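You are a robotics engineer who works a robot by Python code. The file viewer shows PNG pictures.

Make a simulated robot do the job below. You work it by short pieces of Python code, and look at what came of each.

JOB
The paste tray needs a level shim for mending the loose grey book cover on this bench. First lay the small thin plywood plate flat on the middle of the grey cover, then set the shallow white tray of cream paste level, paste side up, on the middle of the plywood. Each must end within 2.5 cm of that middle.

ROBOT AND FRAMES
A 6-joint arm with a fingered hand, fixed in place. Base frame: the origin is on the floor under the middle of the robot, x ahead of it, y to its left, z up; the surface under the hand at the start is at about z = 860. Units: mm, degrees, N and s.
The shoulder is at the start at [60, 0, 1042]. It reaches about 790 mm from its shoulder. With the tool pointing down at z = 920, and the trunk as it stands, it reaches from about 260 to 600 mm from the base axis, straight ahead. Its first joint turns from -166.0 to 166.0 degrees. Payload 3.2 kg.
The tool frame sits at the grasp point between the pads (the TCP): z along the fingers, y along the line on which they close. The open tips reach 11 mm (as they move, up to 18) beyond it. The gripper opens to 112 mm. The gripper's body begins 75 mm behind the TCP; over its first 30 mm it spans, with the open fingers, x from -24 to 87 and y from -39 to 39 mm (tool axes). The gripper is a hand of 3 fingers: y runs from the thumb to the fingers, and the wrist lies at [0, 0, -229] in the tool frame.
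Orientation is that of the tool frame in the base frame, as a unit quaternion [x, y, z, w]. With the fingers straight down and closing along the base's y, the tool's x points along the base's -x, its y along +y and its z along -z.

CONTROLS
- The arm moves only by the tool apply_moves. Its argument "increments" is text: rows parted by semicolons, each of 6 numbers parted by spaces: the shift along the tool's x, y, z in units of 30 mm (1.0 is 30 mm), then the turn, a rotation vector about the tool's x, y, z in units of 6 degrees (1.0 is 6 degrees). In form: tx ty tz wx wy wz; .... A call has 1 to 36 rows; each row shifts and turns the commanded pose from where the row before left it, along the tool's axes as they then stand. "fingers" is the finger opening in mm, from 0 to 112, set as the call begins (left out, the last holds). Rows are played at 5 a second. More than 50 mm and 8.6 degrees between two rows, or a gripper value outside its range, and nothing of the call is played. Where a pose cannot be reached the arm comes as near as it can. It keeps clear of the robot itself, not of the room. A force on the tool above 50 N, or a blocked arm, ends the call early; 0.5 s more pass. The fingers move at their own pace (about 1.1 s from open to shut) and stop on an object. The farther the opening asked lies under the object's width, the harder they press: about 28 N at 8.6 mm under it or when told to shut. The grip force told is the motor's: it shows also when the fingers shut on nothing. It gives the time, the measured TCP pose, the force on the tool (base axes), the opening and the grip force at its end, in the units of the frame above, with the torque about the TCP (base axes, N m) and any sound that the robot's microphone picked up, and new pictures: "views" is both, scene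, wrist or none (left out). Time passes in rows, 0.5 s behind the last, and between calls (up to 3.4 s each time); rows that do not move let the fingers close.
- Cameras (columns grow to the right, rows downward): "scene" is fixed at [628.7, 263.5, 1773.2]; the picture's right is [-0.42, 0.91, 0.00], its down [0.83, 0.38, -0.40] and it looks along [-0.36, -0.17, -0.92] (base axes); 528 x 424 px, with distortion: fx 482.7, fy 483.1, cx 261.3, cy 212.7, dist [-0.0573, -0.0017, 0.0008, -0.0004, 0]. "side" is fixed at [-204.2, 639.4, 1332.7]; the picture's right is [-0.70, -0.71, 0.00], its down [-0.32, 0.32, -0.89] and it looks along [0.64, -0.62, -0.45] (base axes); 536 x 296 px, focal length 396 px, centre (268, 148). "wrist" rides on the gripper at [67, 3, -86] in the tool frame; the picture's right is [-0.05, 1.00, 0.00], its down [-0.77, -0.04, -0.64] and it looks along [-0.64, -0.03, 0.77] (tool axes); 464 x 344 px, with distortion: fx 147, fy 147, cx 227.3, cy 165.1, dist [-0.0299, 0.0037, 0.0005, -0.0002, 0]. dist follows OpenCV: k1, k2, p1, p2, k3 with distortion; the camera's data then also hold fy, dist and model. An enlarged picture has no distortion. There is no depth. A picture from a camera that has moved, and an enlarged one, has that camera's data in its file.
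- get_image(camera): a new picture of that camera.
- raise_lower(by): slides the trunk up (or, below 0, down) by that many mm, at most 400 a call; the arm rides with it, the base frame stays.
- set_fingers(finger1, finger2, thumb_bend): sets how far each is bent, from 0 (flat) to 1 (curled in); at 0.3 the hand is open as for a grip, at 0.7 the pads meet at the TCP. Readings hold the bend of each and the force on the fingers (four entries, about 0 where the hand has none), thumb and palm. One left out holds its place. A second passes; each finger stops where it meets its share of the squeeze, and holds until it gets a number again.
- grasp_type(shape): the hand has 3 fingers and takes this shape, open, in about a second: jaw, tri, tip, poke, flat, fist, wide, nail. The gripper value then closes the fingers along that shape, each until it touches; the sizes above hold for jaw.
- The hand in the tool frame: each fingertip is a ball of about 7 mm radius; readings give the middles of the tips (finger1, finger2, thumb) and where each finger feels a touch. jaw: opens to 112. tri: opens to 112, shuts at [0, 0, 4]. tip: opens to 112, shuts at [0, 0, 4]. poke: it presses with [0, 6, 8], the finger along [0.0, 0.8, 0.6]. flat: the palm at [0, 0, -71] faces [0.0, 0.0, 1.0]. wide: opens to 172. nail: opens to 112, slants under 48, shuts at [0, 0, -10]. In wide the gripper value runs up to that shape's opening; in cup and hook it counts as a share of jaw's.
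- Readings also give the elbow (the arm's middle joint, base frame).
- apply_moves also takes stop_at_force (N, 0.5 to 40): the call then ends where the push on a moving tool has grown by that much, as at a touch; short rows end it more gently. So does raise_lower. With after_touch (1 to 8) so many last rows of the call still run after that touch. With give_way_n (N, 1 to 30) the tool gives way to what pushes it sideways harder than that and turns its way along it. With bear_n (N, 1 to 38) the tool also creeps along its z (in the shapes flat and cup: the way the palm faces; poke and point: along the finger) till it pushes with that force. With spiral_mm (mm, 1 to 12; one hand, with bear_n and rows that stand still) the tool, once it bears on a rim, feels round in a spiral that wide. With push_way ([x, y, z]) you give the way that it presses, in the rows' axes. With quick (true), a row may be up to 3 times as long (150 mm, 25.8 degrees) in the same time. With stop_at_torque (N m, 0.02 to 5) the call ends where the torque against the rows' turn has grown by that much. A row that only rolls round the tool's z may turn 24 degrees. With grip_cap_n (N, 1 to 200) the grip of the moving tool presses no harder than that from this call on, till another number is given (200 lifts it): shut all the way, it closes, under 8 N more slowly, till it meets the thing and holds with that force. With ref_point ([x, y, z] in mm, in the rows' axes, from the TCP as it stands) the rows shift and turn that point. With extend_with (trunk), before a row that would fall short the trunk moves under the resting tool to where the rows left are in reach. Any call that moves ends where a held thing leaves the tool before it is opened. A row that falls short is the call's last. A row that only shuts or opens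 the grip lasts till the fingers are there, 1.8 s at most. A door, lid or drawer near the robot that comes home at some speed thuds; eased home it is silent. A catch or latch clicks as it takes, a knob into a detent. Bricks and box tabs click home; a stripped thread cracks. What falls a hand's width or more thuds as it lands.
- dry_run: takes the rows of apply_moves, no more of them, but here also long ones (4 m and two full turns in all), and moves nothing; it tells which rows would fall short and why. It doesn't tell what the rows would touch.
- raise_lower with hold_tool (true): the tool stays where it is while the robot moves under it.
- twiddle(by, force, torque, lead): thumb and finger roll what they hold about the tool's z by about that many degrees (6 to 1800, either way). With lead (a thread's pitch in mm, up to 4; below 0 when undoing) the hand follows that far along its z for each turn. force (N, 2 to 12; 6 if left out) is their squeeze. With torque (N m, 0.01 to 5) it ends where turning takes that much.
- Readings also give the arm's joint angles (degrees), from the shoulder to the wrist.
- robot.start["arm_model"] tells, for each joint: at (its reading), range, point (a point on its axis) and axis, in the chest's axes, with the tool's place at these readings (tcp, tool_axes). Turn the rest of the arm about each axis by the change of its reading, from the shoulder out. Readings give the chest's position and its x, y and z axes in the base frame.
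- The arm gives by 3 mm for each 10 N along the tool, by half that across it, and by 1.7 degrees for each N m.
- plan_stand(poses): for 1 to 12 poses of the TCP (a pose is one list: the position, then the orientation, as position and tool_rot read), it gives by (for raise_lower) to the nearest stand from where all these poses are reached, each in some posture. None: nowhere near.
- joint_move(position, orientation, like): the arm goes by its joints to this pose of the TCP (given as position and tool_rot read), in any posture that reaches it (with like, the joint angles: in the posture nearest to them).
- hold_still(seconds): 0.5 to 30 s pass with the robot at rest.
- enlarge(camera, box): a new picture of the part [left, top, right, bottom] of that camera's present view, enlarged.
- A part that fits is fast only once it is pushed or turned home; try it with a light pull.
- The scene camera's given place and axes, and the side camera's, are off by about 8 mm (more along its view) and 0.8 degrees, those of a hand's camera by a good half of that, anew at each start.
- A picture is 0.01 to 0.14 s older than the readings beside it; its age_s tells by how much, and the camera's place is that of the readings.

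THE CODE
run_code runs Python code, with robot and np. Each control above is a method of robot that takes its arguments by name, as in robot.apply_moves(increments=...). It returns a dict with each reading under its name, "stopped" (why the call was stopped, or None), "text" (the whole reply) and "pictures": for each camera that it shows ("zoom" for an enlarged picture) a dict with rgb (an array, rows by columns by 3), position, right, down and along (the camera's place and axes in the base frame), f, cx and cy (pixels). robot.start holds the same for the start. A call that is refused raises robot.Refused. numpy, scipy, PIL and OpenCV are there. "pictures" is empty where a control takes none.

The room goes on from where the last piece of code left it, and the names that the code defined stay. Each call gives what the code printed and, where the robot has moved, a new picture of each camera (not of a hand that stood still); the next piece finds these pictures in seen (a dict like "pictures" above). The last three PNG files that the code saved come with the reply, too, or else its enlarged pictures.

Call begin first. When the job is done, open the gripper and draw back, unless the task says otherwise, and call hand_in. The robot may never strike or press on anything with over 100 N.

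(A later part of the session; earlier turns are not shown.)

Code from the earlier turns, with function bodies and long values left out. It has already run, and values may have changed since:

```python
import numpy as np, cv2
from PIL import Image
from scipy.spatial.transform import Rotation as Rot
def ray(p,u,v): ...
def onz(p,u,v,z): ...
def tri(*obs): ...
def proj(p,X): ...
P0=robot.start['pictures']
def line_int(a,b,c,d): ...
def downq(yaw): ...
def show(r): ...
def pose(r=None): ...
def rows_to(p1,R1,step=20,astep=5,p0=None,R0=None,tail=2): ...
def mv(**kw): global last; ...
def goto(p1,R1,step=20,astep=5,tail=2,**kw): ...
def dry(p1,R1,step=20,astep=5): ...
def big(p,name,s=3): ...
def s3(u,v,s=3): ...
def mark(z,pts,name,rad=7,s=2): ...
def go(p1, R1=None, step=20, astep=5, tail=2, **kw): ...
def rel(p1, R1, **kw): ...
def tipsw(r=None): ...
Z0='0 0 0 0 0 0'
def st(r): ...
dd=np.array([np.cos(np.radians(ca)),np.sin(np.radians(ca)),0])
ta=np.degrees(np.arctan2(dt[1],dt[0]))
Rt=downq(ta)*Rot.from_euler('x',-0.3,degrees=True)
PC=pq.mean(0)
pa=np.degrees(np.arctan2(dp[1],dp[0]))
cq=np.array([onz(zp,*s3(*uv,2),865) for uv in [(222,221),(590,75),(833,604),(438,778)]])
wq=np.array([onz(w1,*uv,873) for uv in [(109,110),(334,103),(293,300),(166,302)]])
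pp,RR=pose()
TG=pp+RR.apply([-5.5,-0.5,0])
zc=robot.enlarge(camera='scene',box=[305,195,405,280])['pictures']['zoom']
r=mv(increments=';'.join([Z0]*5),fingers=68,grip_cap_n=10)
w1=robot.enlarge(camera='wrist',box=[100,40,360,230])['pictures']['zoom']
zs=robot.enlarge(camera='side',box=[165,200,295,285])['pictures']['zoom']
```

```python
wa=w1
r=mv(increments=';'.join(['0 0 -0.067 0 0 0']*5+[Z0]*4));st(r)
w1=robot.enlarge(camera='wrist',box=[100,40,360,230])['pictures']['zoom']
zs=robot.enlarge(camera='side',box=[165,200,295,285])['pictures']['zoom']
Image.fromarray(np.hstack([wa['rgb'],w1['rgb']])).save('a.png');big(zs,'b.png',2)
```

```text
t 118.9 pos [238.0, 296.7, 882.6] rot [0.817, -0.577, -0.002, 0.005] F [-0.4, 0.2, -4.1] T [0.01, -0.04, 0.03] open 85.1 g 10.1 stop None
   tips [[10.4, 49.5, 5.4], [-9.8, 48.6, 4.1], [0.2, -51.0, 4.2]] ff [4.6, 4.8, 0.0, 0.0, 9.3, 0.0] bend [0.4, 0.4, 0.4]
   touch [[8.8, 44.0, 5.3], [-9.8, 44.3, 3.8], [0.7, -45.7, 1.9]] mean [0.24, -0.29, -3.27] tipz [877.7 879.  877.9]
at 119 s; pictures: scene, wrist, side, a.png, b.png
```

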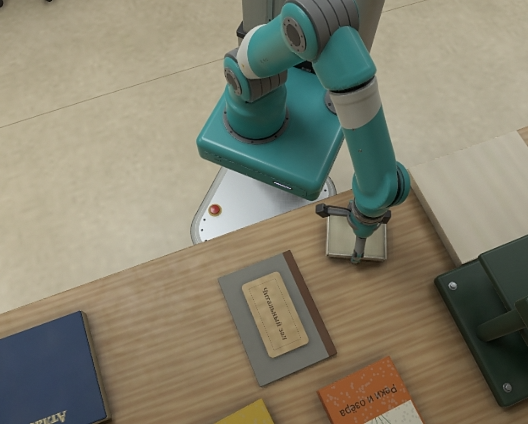

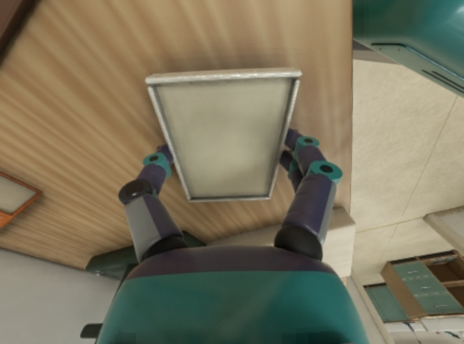

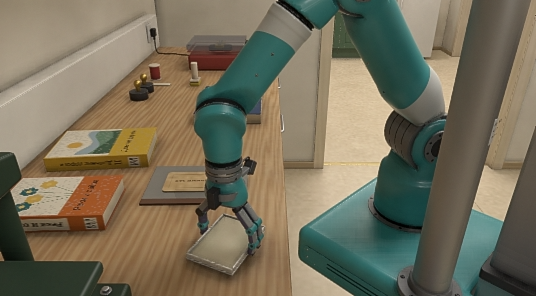

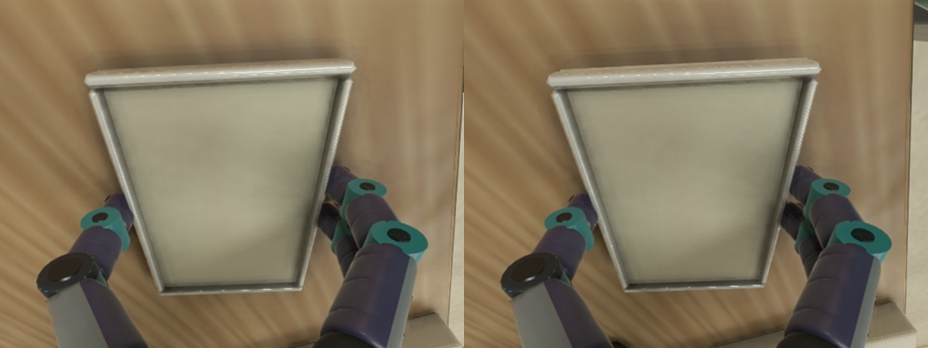

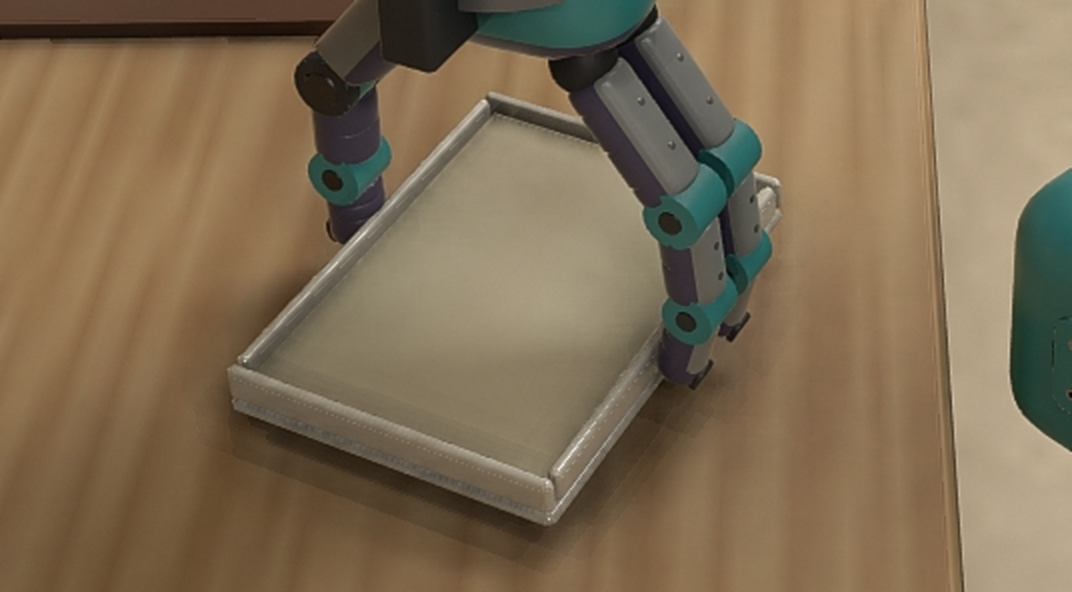

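```python
r=mv(increments=';'.join([Z0]*3),fingers=64,grip_cap_n=15);st(r)
pp,RR=pose()
r=mv(increments=';'.join(['0 0 -0.12 0 0 0']*5));
yaw_now=np.degrees(np.arctan2(*(-RR.apply([1,0,0]))[[1,0]]));print(yaw_now)
Rf=Rot.from_euler('z',pa-ta,degrees=True)*RR
p0,R0=pose(); p1=np.array([447,212.3,901.])
# eased path
n=32; s=(1-np.cos(np.linspace(0,np.pi,n+1)))/2; s=0.6*s+0.4*np.linspace(0,1,n+1)
rv=(R0.inv()*Rf).as_rotvec(); rows=[]
for i in range(n):
    Ra=R0*Rot.from_rotvec(rv*s[i]); ds=s[i+1]-s[i]
    rows.append(' '.join('%.4f'%x for x in list(Ra.inv().apply((p1-p0)*ds)/30)+list(np.degrees(rv*ds)/6)))
print(robot.dry_run(increments=';'.join(rows))['text'])
r=mv(increments=';'.join(rows+[Z0]*3));st(r)
w1=robot.enlarge(camera='wrist',box=[100,40,360,230])['pictures']['zoom']
zs=robot.enlarge(camera='side',box=[130,140,260,215])['pictures']['zoom']
zc=robot.enlarge(camera='scene',box=[200,235,355,400])['pictures']['zoom']
```

```text
t 119.7 pos [238.0, 296.7, 882.6] rot [0.817, -0.577, -0.002, 0.005] F [0.1, 0.3, -3.3] T [0.0, 0.0, -0.01] open 83.3 g 15.2 stop None
   tips [[10.2, 47.3, 3.5], [-10.2, 48.0, 3.7], [0.3, -50.9, 3.7]] ff [7.6, 7.6, 0.1, 0.0, 15.3, 0.0] bend [0.4, 0.4, 0.4]
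   touch [[10.6, 44.0, 4.1], [-8.9, 44.7, 5.0], [-0.2, -45.8, 2.0]] mean [-0.14, 0.37, -3.62] tipz [879.6 879.4 878.4]
t 121.2 pos [239.6, 297.0, 898.9] rot [0.817, -0.577, -0.002, 0.005] F [0.5, 0.4, -3.6] T [-0.01, 0.01, -0.01] open 83.1 g 14.4 stop None
   tips [[10.2, 47.3, 3.5], [-10.2, 48.0, 3.7], [0.3, -50.9, 3.7]] ff [7.5, 7.6, 0.1, 0.0, 15.3, 0.1] bend [0.4, 0.4, 0.4]
109.5380356067706
every row is in reach
fingertips at the last pose, as now bent (base frame): [[404.0, 237.0, 899.0], [417.0, 252.0, 899.0], [482.0, 177.0, 898.0]]
t 128.2 pos [446.3, 210.7, 900.8] rot [-0.399, 0.917, 0.008, 0.0] F [1.4, -0.4, -3.5] T [-0.02, 0.03, 0.01] open 83.0 g 14.9 stop None
   tips [[10.2, 47.3, 3.5], [-10.2, 48.0, 3.7], [0.3, -50.9, 3.7]] ff [7.7, 7.7, 0.0, 0.1, 15.3, 0.1] bend [0.4, 0.4, 0.4]
   touch [[10.2, 44.1, 4.4], [-10.5, 43.9, 4.2], [-0.3, -45.8, 2.1]] mean [-0.09, -0.21, -3.46] tipz [897.9 897.9 896.4]
at 128 s; pictures: scene, wrist, side, 201_zoom.png, 202_zoom.png, 203_zoom.png
```

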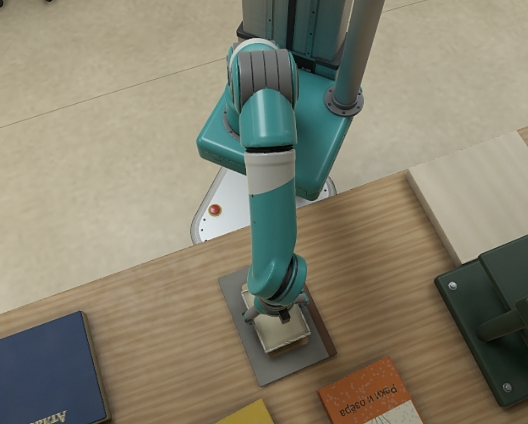

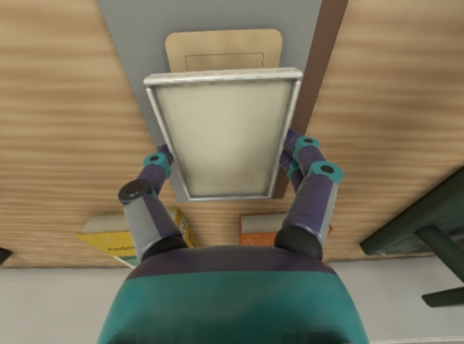

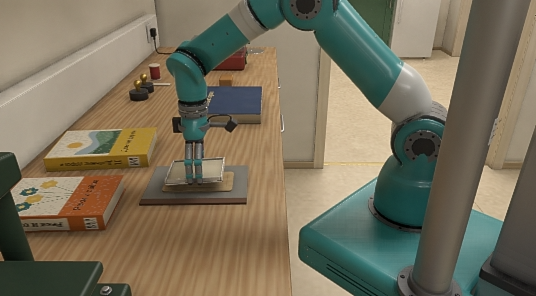

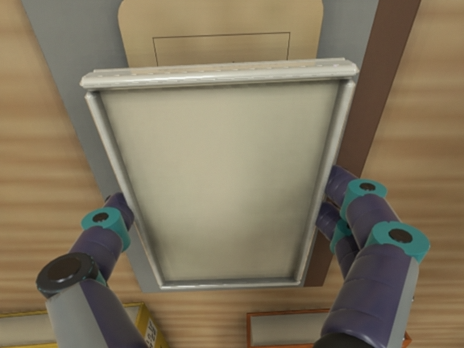

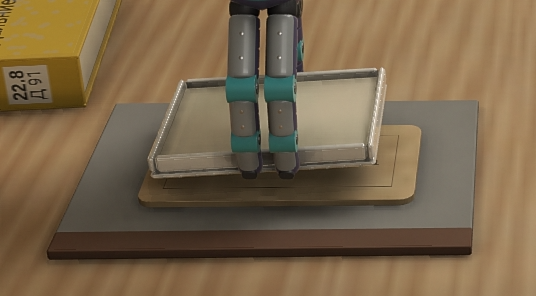

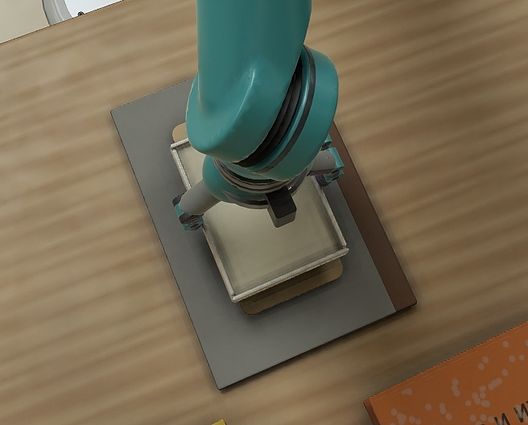

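```python
f=np.array([onz(zc,*uv,897.5) for uv in [(235,300),(348,251)]]);print(f,f.mean(0)-dd*56.5,PC)
pp,RR=pose()
R2=RR*Rot.from_euler('y',-2.8,degrees=True)*Rot.from_euler('x',0.3,degrees=True)
r=rel([pp[0]-dd[0]*3.5,pp[1]-dd[1]*3.5,888],R2,step=3,astep=1);st(r)
w1=robot.enlarge(camera='wrist',box=[100,20,360,230])['pictures']['zoom']
zs=robot.enlarge(camera='side',box=[150,155,245,205])['pictures']['zoom']
zc=robot.enlarge(camera='scene',box=[225,260,330,370])['pictures']['zoom']
big(w1,'a.png',2);big(zs,'b.png',2);big(zc,'c.png',2)
```

```text
[[520.2 223.5 897.5]
 [456.8 281.6 897.5]] [450.  211.2 897.5] [444.9 206.3 869. ]
t 129.7 pos [442.8, 208.9, 890.3] rot [-0.399, 0.917, 0.013, 0.023] F [-0.3, 0.5, -3.1] T [0.03, 0.01, 0.01] open 83.0 g 14.7 stop None
   tips [[10.2, 47.3, 3.5], [-10.2, 48.0, 3.7], [0.3, -50.9, 3.7]] ff [7.6, 7.6, 0.0, 0.0, 15.3, 0.1] bend [0.4, 0.4, 0.4]
   touch [[9.8, 44.2, 4.1], [-10.6, 44.1, 4.2], [0.2, -45.8, 1.8]] mean [0.27, -0.07, -3.21] tipz [886.5 887.4 886.3]
at 130 s; pictures: scene, wrist, side, a.png, b.png, c.png
```

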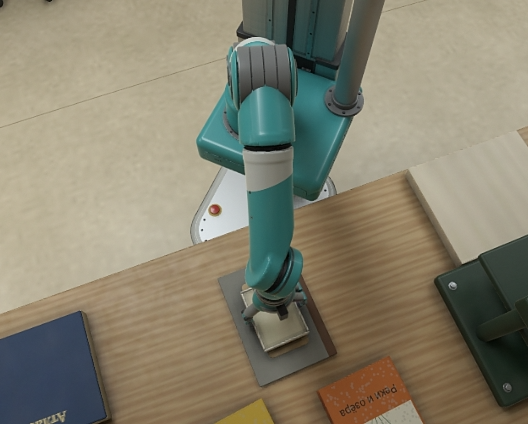

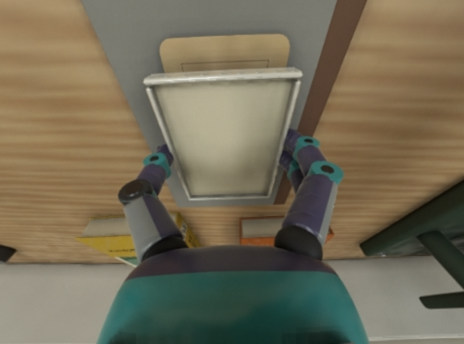

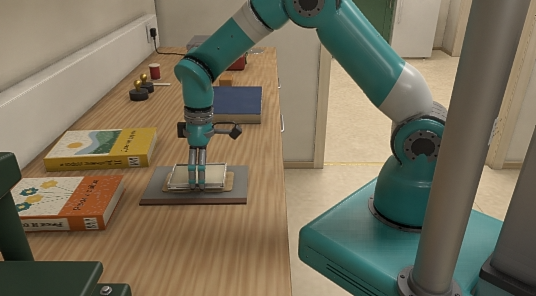

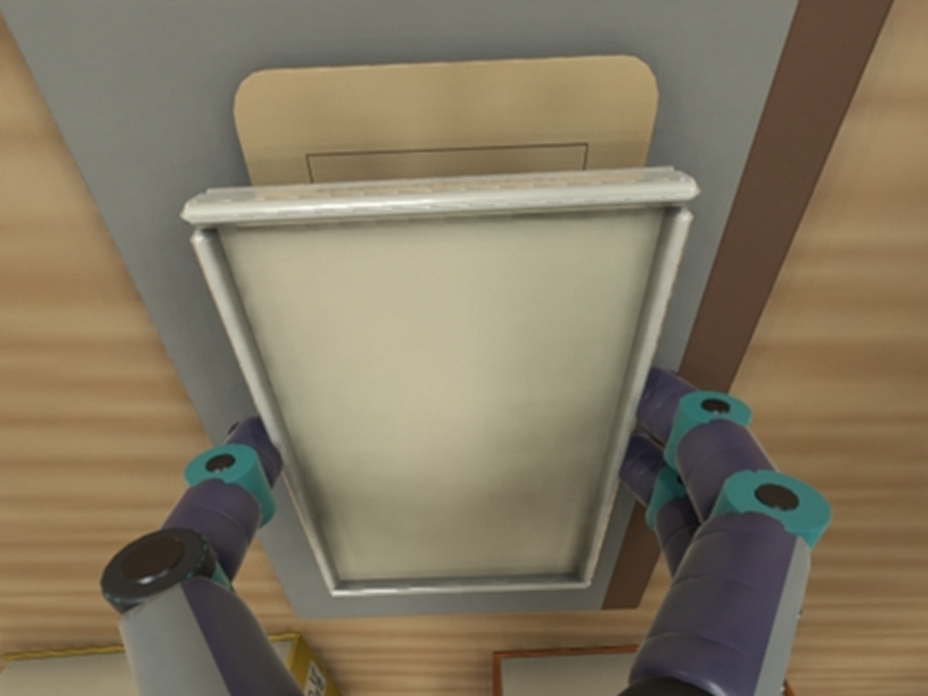

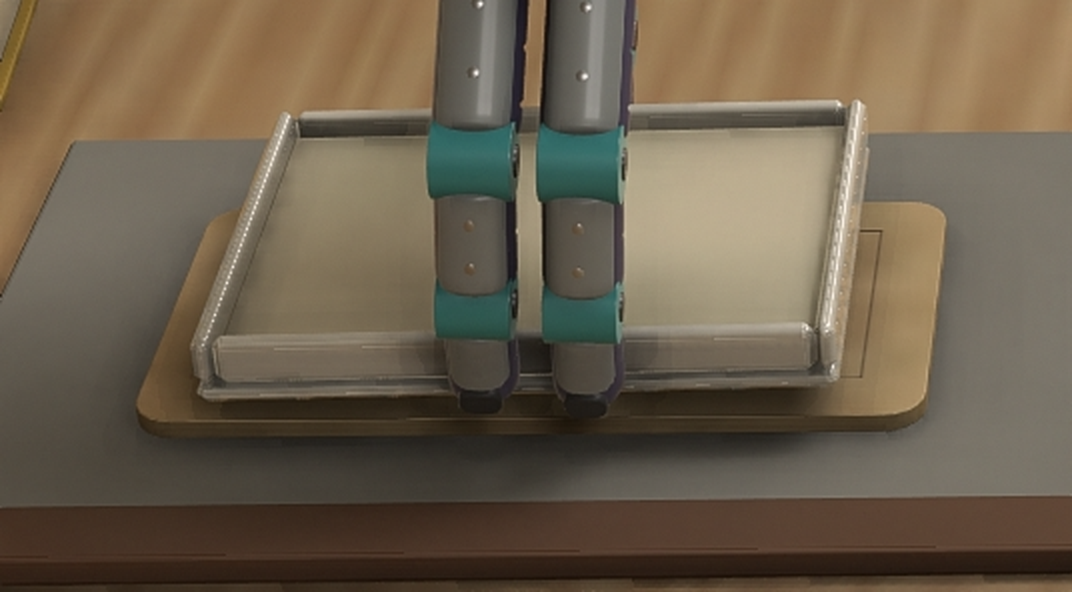

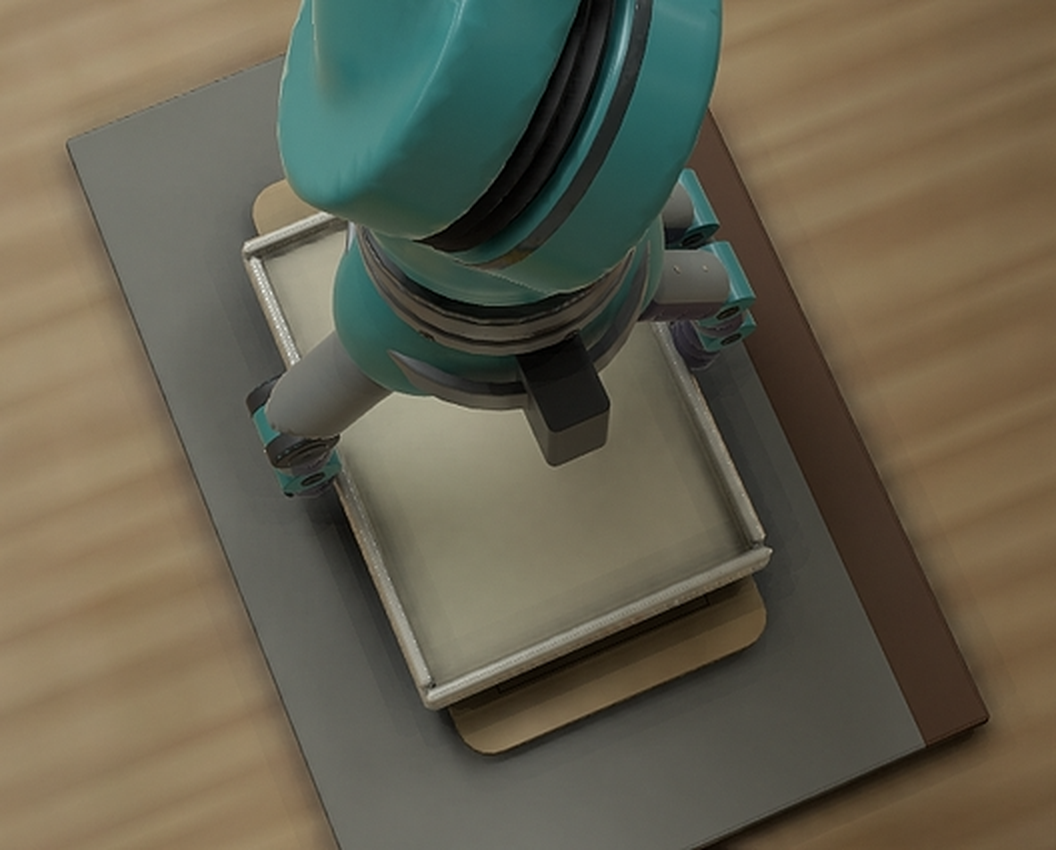

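```python
pp,RR=pose()
r=rel([pp[0]-dd[0]*1.5,pp[1]-dd[1]*1.5,877],RR,step=1,tail=0,stop_at_force=4.5);st(r)
r=robot.hold_still(seconds=1);last=r;show(r);print(r.get('mean force'))
zs=robot.enlarge(camera='side',box=[150,155,245,205])['pictures']['zoom']
big(zs,'b.png',2)
```

```text
t 132.5 pos [440.7, 209.0, 883.1] rot [-0.399, 0.917, 0.013, 0.023] F [-0.7, 0.5, -1.6] T [-0.01, 0.02, 0.01] open 83.0 g 15.3 stop stopped in row 11: the force on the tool changed by as much as was asked; the commanded pose now lies on the row's line, as far along as the tool got
   tips [[10.2, 47.3, 3.5], [-10.2, 48.0, 3.7], [0.0, -51.0, 3.7]] ff [7.7, 6.9, 0.0, 0.1, 14.9, 0.0] bend [0.4, 0.4, 0.4]
   touch [[10.5, 43.6, 3.9], [-10.0, 45.0, 3.9], [-0.5, -45.9, 1.9]] mean None tipz [879.3 880.2 879.1]
t 133.5 pos [440.7, 209.0, 883.2] rot [-0.399, 0.917, 0.014, 0.022] F [0.8, 0.0, -2.3] T [-0.03, 0.06, -0.01] open 83.0 g 14.5 stop None
   tips [[10.2, 47.3, 3.5], [-10.2, 48.0, 3.7], [0.0, -51.0, 3.7]] ff [7.5, 6.9, 0.1, 0.0, 14.9, 0.1] bend [0.4, 0.4, 0.4]
[0.5, -0.12, -1.28]
at 133 s; pictures: scene, wrist, side, b.png
```

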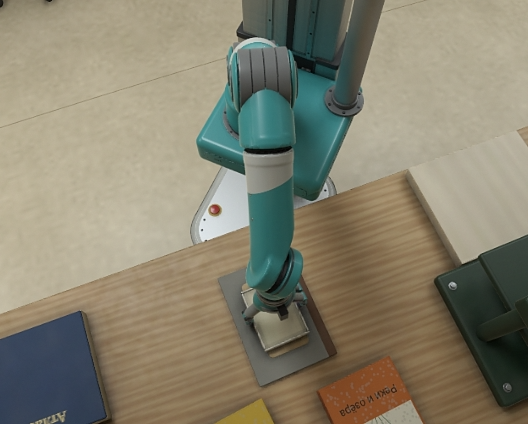

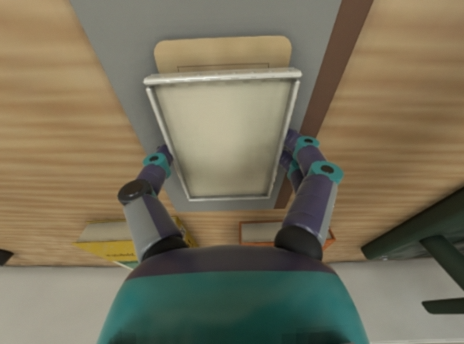

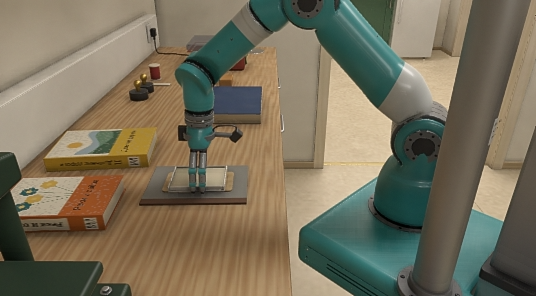

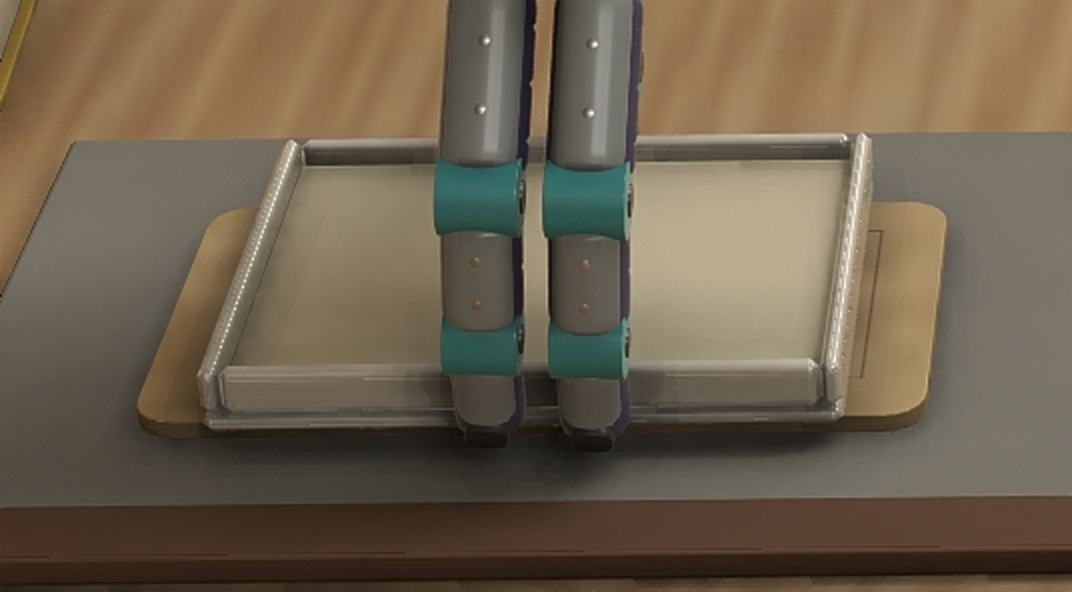

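```python
r=mv(increments='0 0 0.022 0 0 0;'+';'.join([Z0]*3));st(r)
r=mv(increments=';'.join([Z0]*4),fingers=90);st(r)
r=mv(increments=';'.join([Z0]*3),fingers=106);st(r)
pp,RR=pose()
r=rel(pp+[0,0,25],RR,step=5,tail=0);st(r)
r=rel([pp[0],pp[1],990],downq(47),step=15,fingers=112)
w1=robot.enlarge(camera='wrist',box=[130,0,330,150])['pictures']['zoom']
r=rel([380,20,1060],downq(20),step=20)
zs=robot.enlarge(camera='side',box=[135,152,255,212])['pictures']['zoom']
zc=robot.enlarge(camera='scene',box=[200,235,355,400])['pictures']['zoom']
big(w1,'a.png',2);big(zs,'b.png',2);big(zc,'c.png',2)
```

```text
t 134.3 pos [440.7, 209.0, 883.0] rot [-0.4, 0.916, 0.013, 0.023] F [-0.2, -0.9, -0.4] T [0.01, 0.04, 0.0] open 83.0 g 15.0 stop None
   tips [[10.2, 47.3, 3.5], [-10.2, 48.0, 3.7], [0.0, -51.0, 3.7]] ff [7.8, 6.9, 0.0, 0.0, 14.9, 0.0] bend [0.4, 0.4, 0.4]
   touch [[9.9, 43.5, 3.8], [-10.1, 44.2, 3.5], [0.2, -46.0, 2.1]] mean [0.44, -0.35, 0.03] tipz [879.2 880.1 879. ]
t 135.7 pos [441.4, 208.6, 881.6] rot [-0.4, 0.916, 0.013, 0.023] F [-0.2, 0.2, -0.2] T [0.0, 0.02, 0.01] open 90.1 g 0.0 stop None
   tips [[9.3, 51.7, 4.9], [-9.9, 52.3, 3.6], [-0.4, -53.3, 2.8]] ff [0.0, 0.0, 0.0, 0.0, 0.3, 0.1] bend [0.38, 0.38, 0.38]
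   touch None mean [-0.02, -0.14, 0.27] tipz [876.5 878.8 878.5]
t 136.9 pos [441.4, 208.6, 881.6] rot [-0.4, 0.916, 0.013, 0.023] F [0.6, -0.5, -0.3] T [0.01, 0.0, 0.01] open 104.6 g 0.0 stop None
   tips [[10.8, 60.6, 5.2], [-10.2, 60.1, 4.1], [-0.3, -61.1, 2.3]] ff [0.0, 0.1, 0.0, 0.0, 0.1, 0.0] bend [0.32, 0.32, 0.33]
   touch None mean [0.02, -0.11, 0.03] tipz [876.2 878.4 879. ]
t 138.3 pos [442.1, 207.7, 904.9] rot [-0.398, 0.917, 0.014, 0.023] F [-1.0, 0.1, 0.6] T [-0.02, -0.03, 0.0] open 104.6 g 0.0 stop None
   tips [[10.8, 60.6, 5.2], [-10.2, 60.1, 4.1], [-0.3, -61.1, 2.3]] ff [0.1, 0.0, 0.0, 0.0, 0.1, 0.1] bend [0.32, 0.32, 0.33]
   touch None mean None tipz [899.6 901.8 902.2]
t 139.9 pos [442.7, 208.2, 993.3] rot [-0.4, 0.917, -0.001, 0.002] F [-0.2, 0.6, 0.1] T [0.01, 0.0, 0.02] open 111.2 g 0.1 stop None
   tips [[9.9, 62.9, 3.7], [-10.1, 62.6, 4.1], [0.2, -63.8, 3.4]] ff [0.1, 0.0, 0.0, 0.1, 0.0, 0.0] bend [0.3, 0.3, 0.31]
t 142.6 pos [379.4, 20.3, 1056.2] rot [-0.17, 0.985, 0.001, -0.001] F [-0.5, -1.0, -0.2] T [-0.01, -0.03, 0.02] open 111.2 g 0.0 stop None
   tips [[9.9, 62.9, 3.7], [-10.1, 62.6, 4.1], [0.2, -63.8, 3.4]] ff [0.1, 0.1, 0.0, 0.0, 0.0, 0.0] bend [0.3, 0.3, 0.31]
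at 143 s; pictures: scene, wrist, side, a.png, b.png, c.png
```

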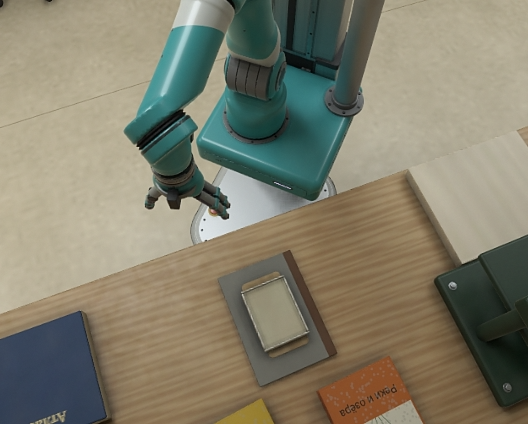

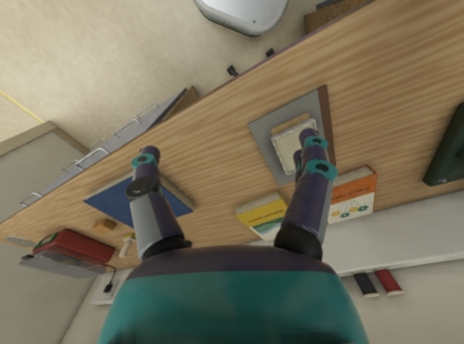

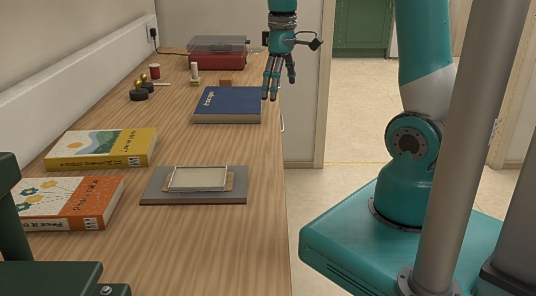

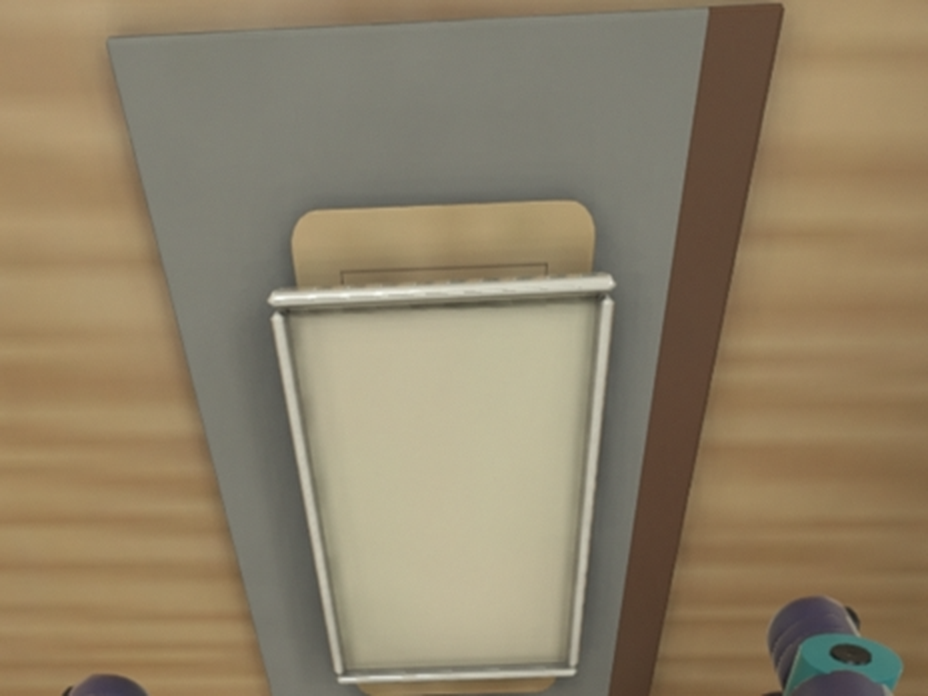

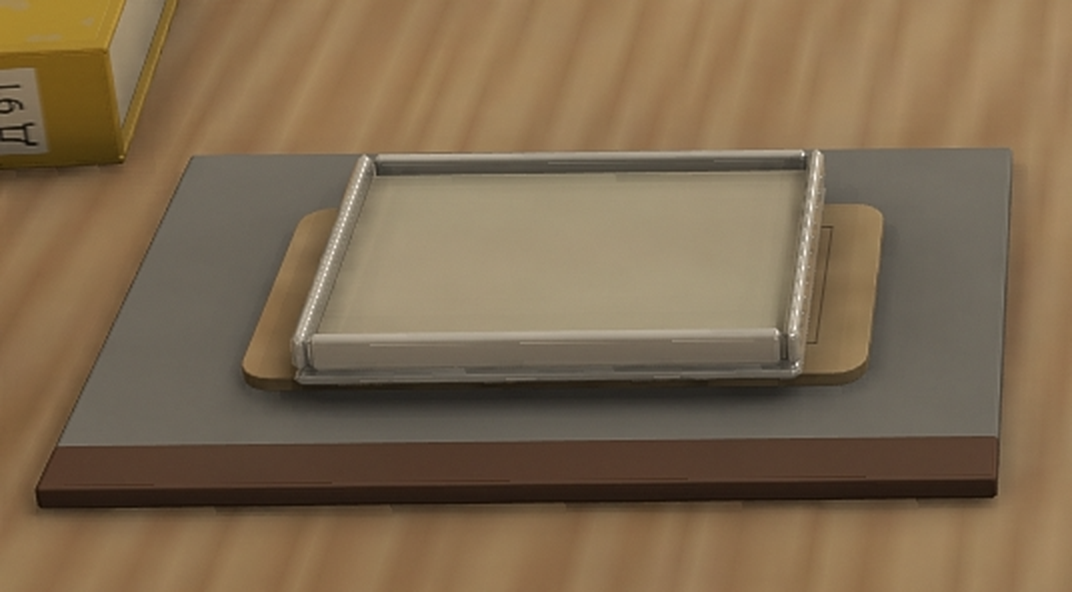

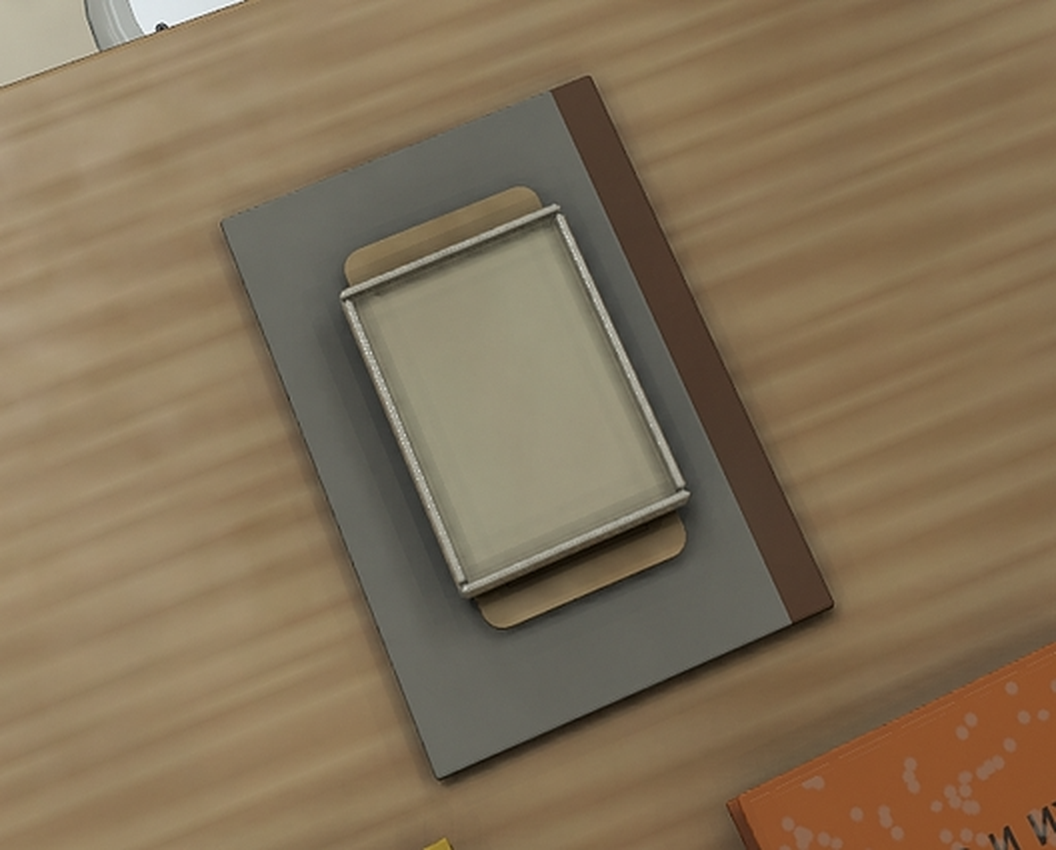

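```python
r=robot.hold_still(seconds=3)
tq=np.array([onz(zc,*s3(*uv,2),882) for uv in [(342,294),(557,206),(688,494),(464,592)]])
print('tray',tq.mean(0),'tray-plate',(tq.mean(0)-PC)[:2],'plate-cover',(PC-cq.mean(0))[:2])
ims=[]
for c in('scene','side'):
    now=robot.get_image(camera=c)['pictures'][c]['rgb']
    d=np.abs(now.astype(int)-P0[c]['rgb'].astype(int)).max(2)
    Image.fromarray(np.hstack([now,np.repeat(np.clip(d*4,0,255).astype(np.uint8)[...,None],3,2)])).save(c+'_d.png')
```

```text
tray [445.5 206.2 882. ] tray-plate [ 0.5 -0.1] plate-cover [-0.7 -3. ]
at 146 s; pictures: scene, wrist, side, scene_d.png, side_d.png
```

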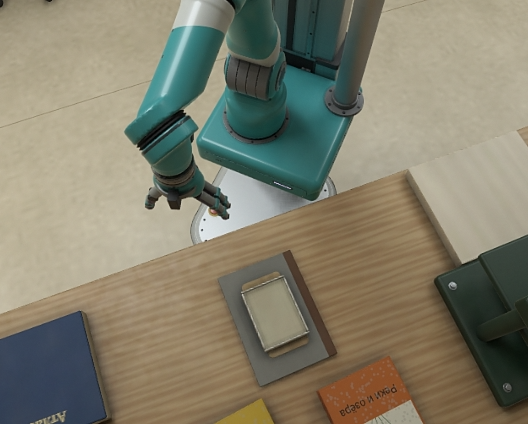

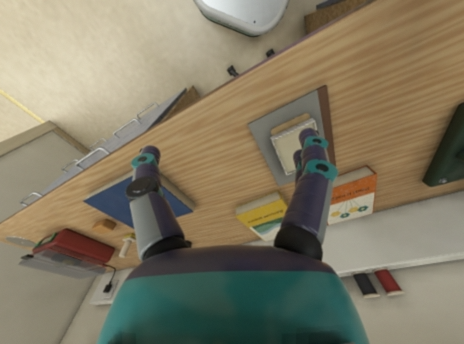

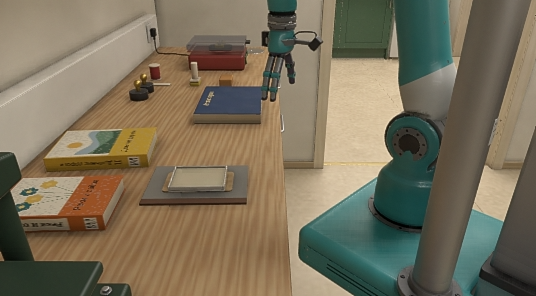

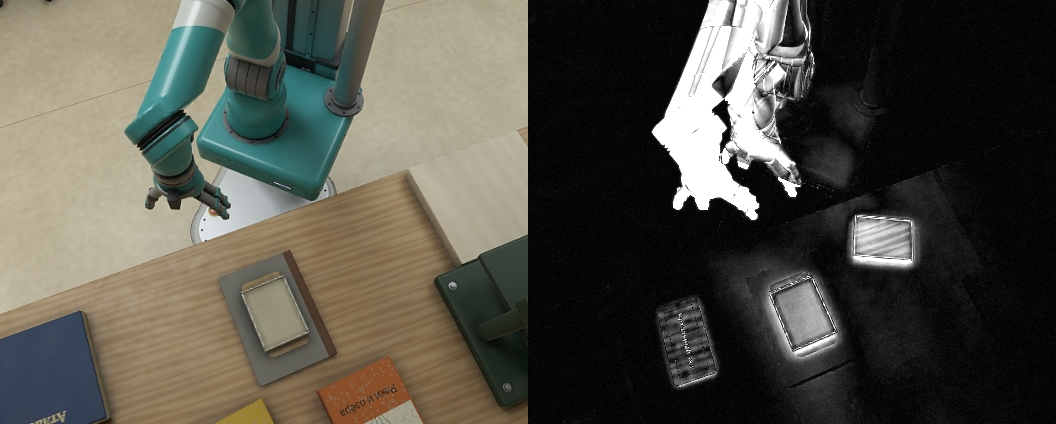

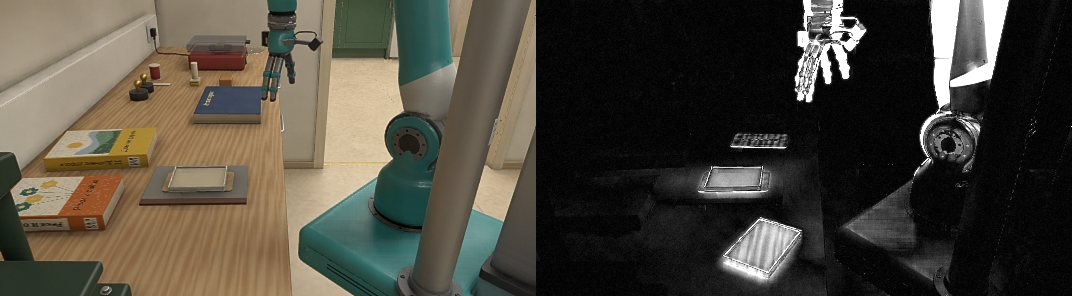

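Request:
hand_in()

```text
Handed in.
```

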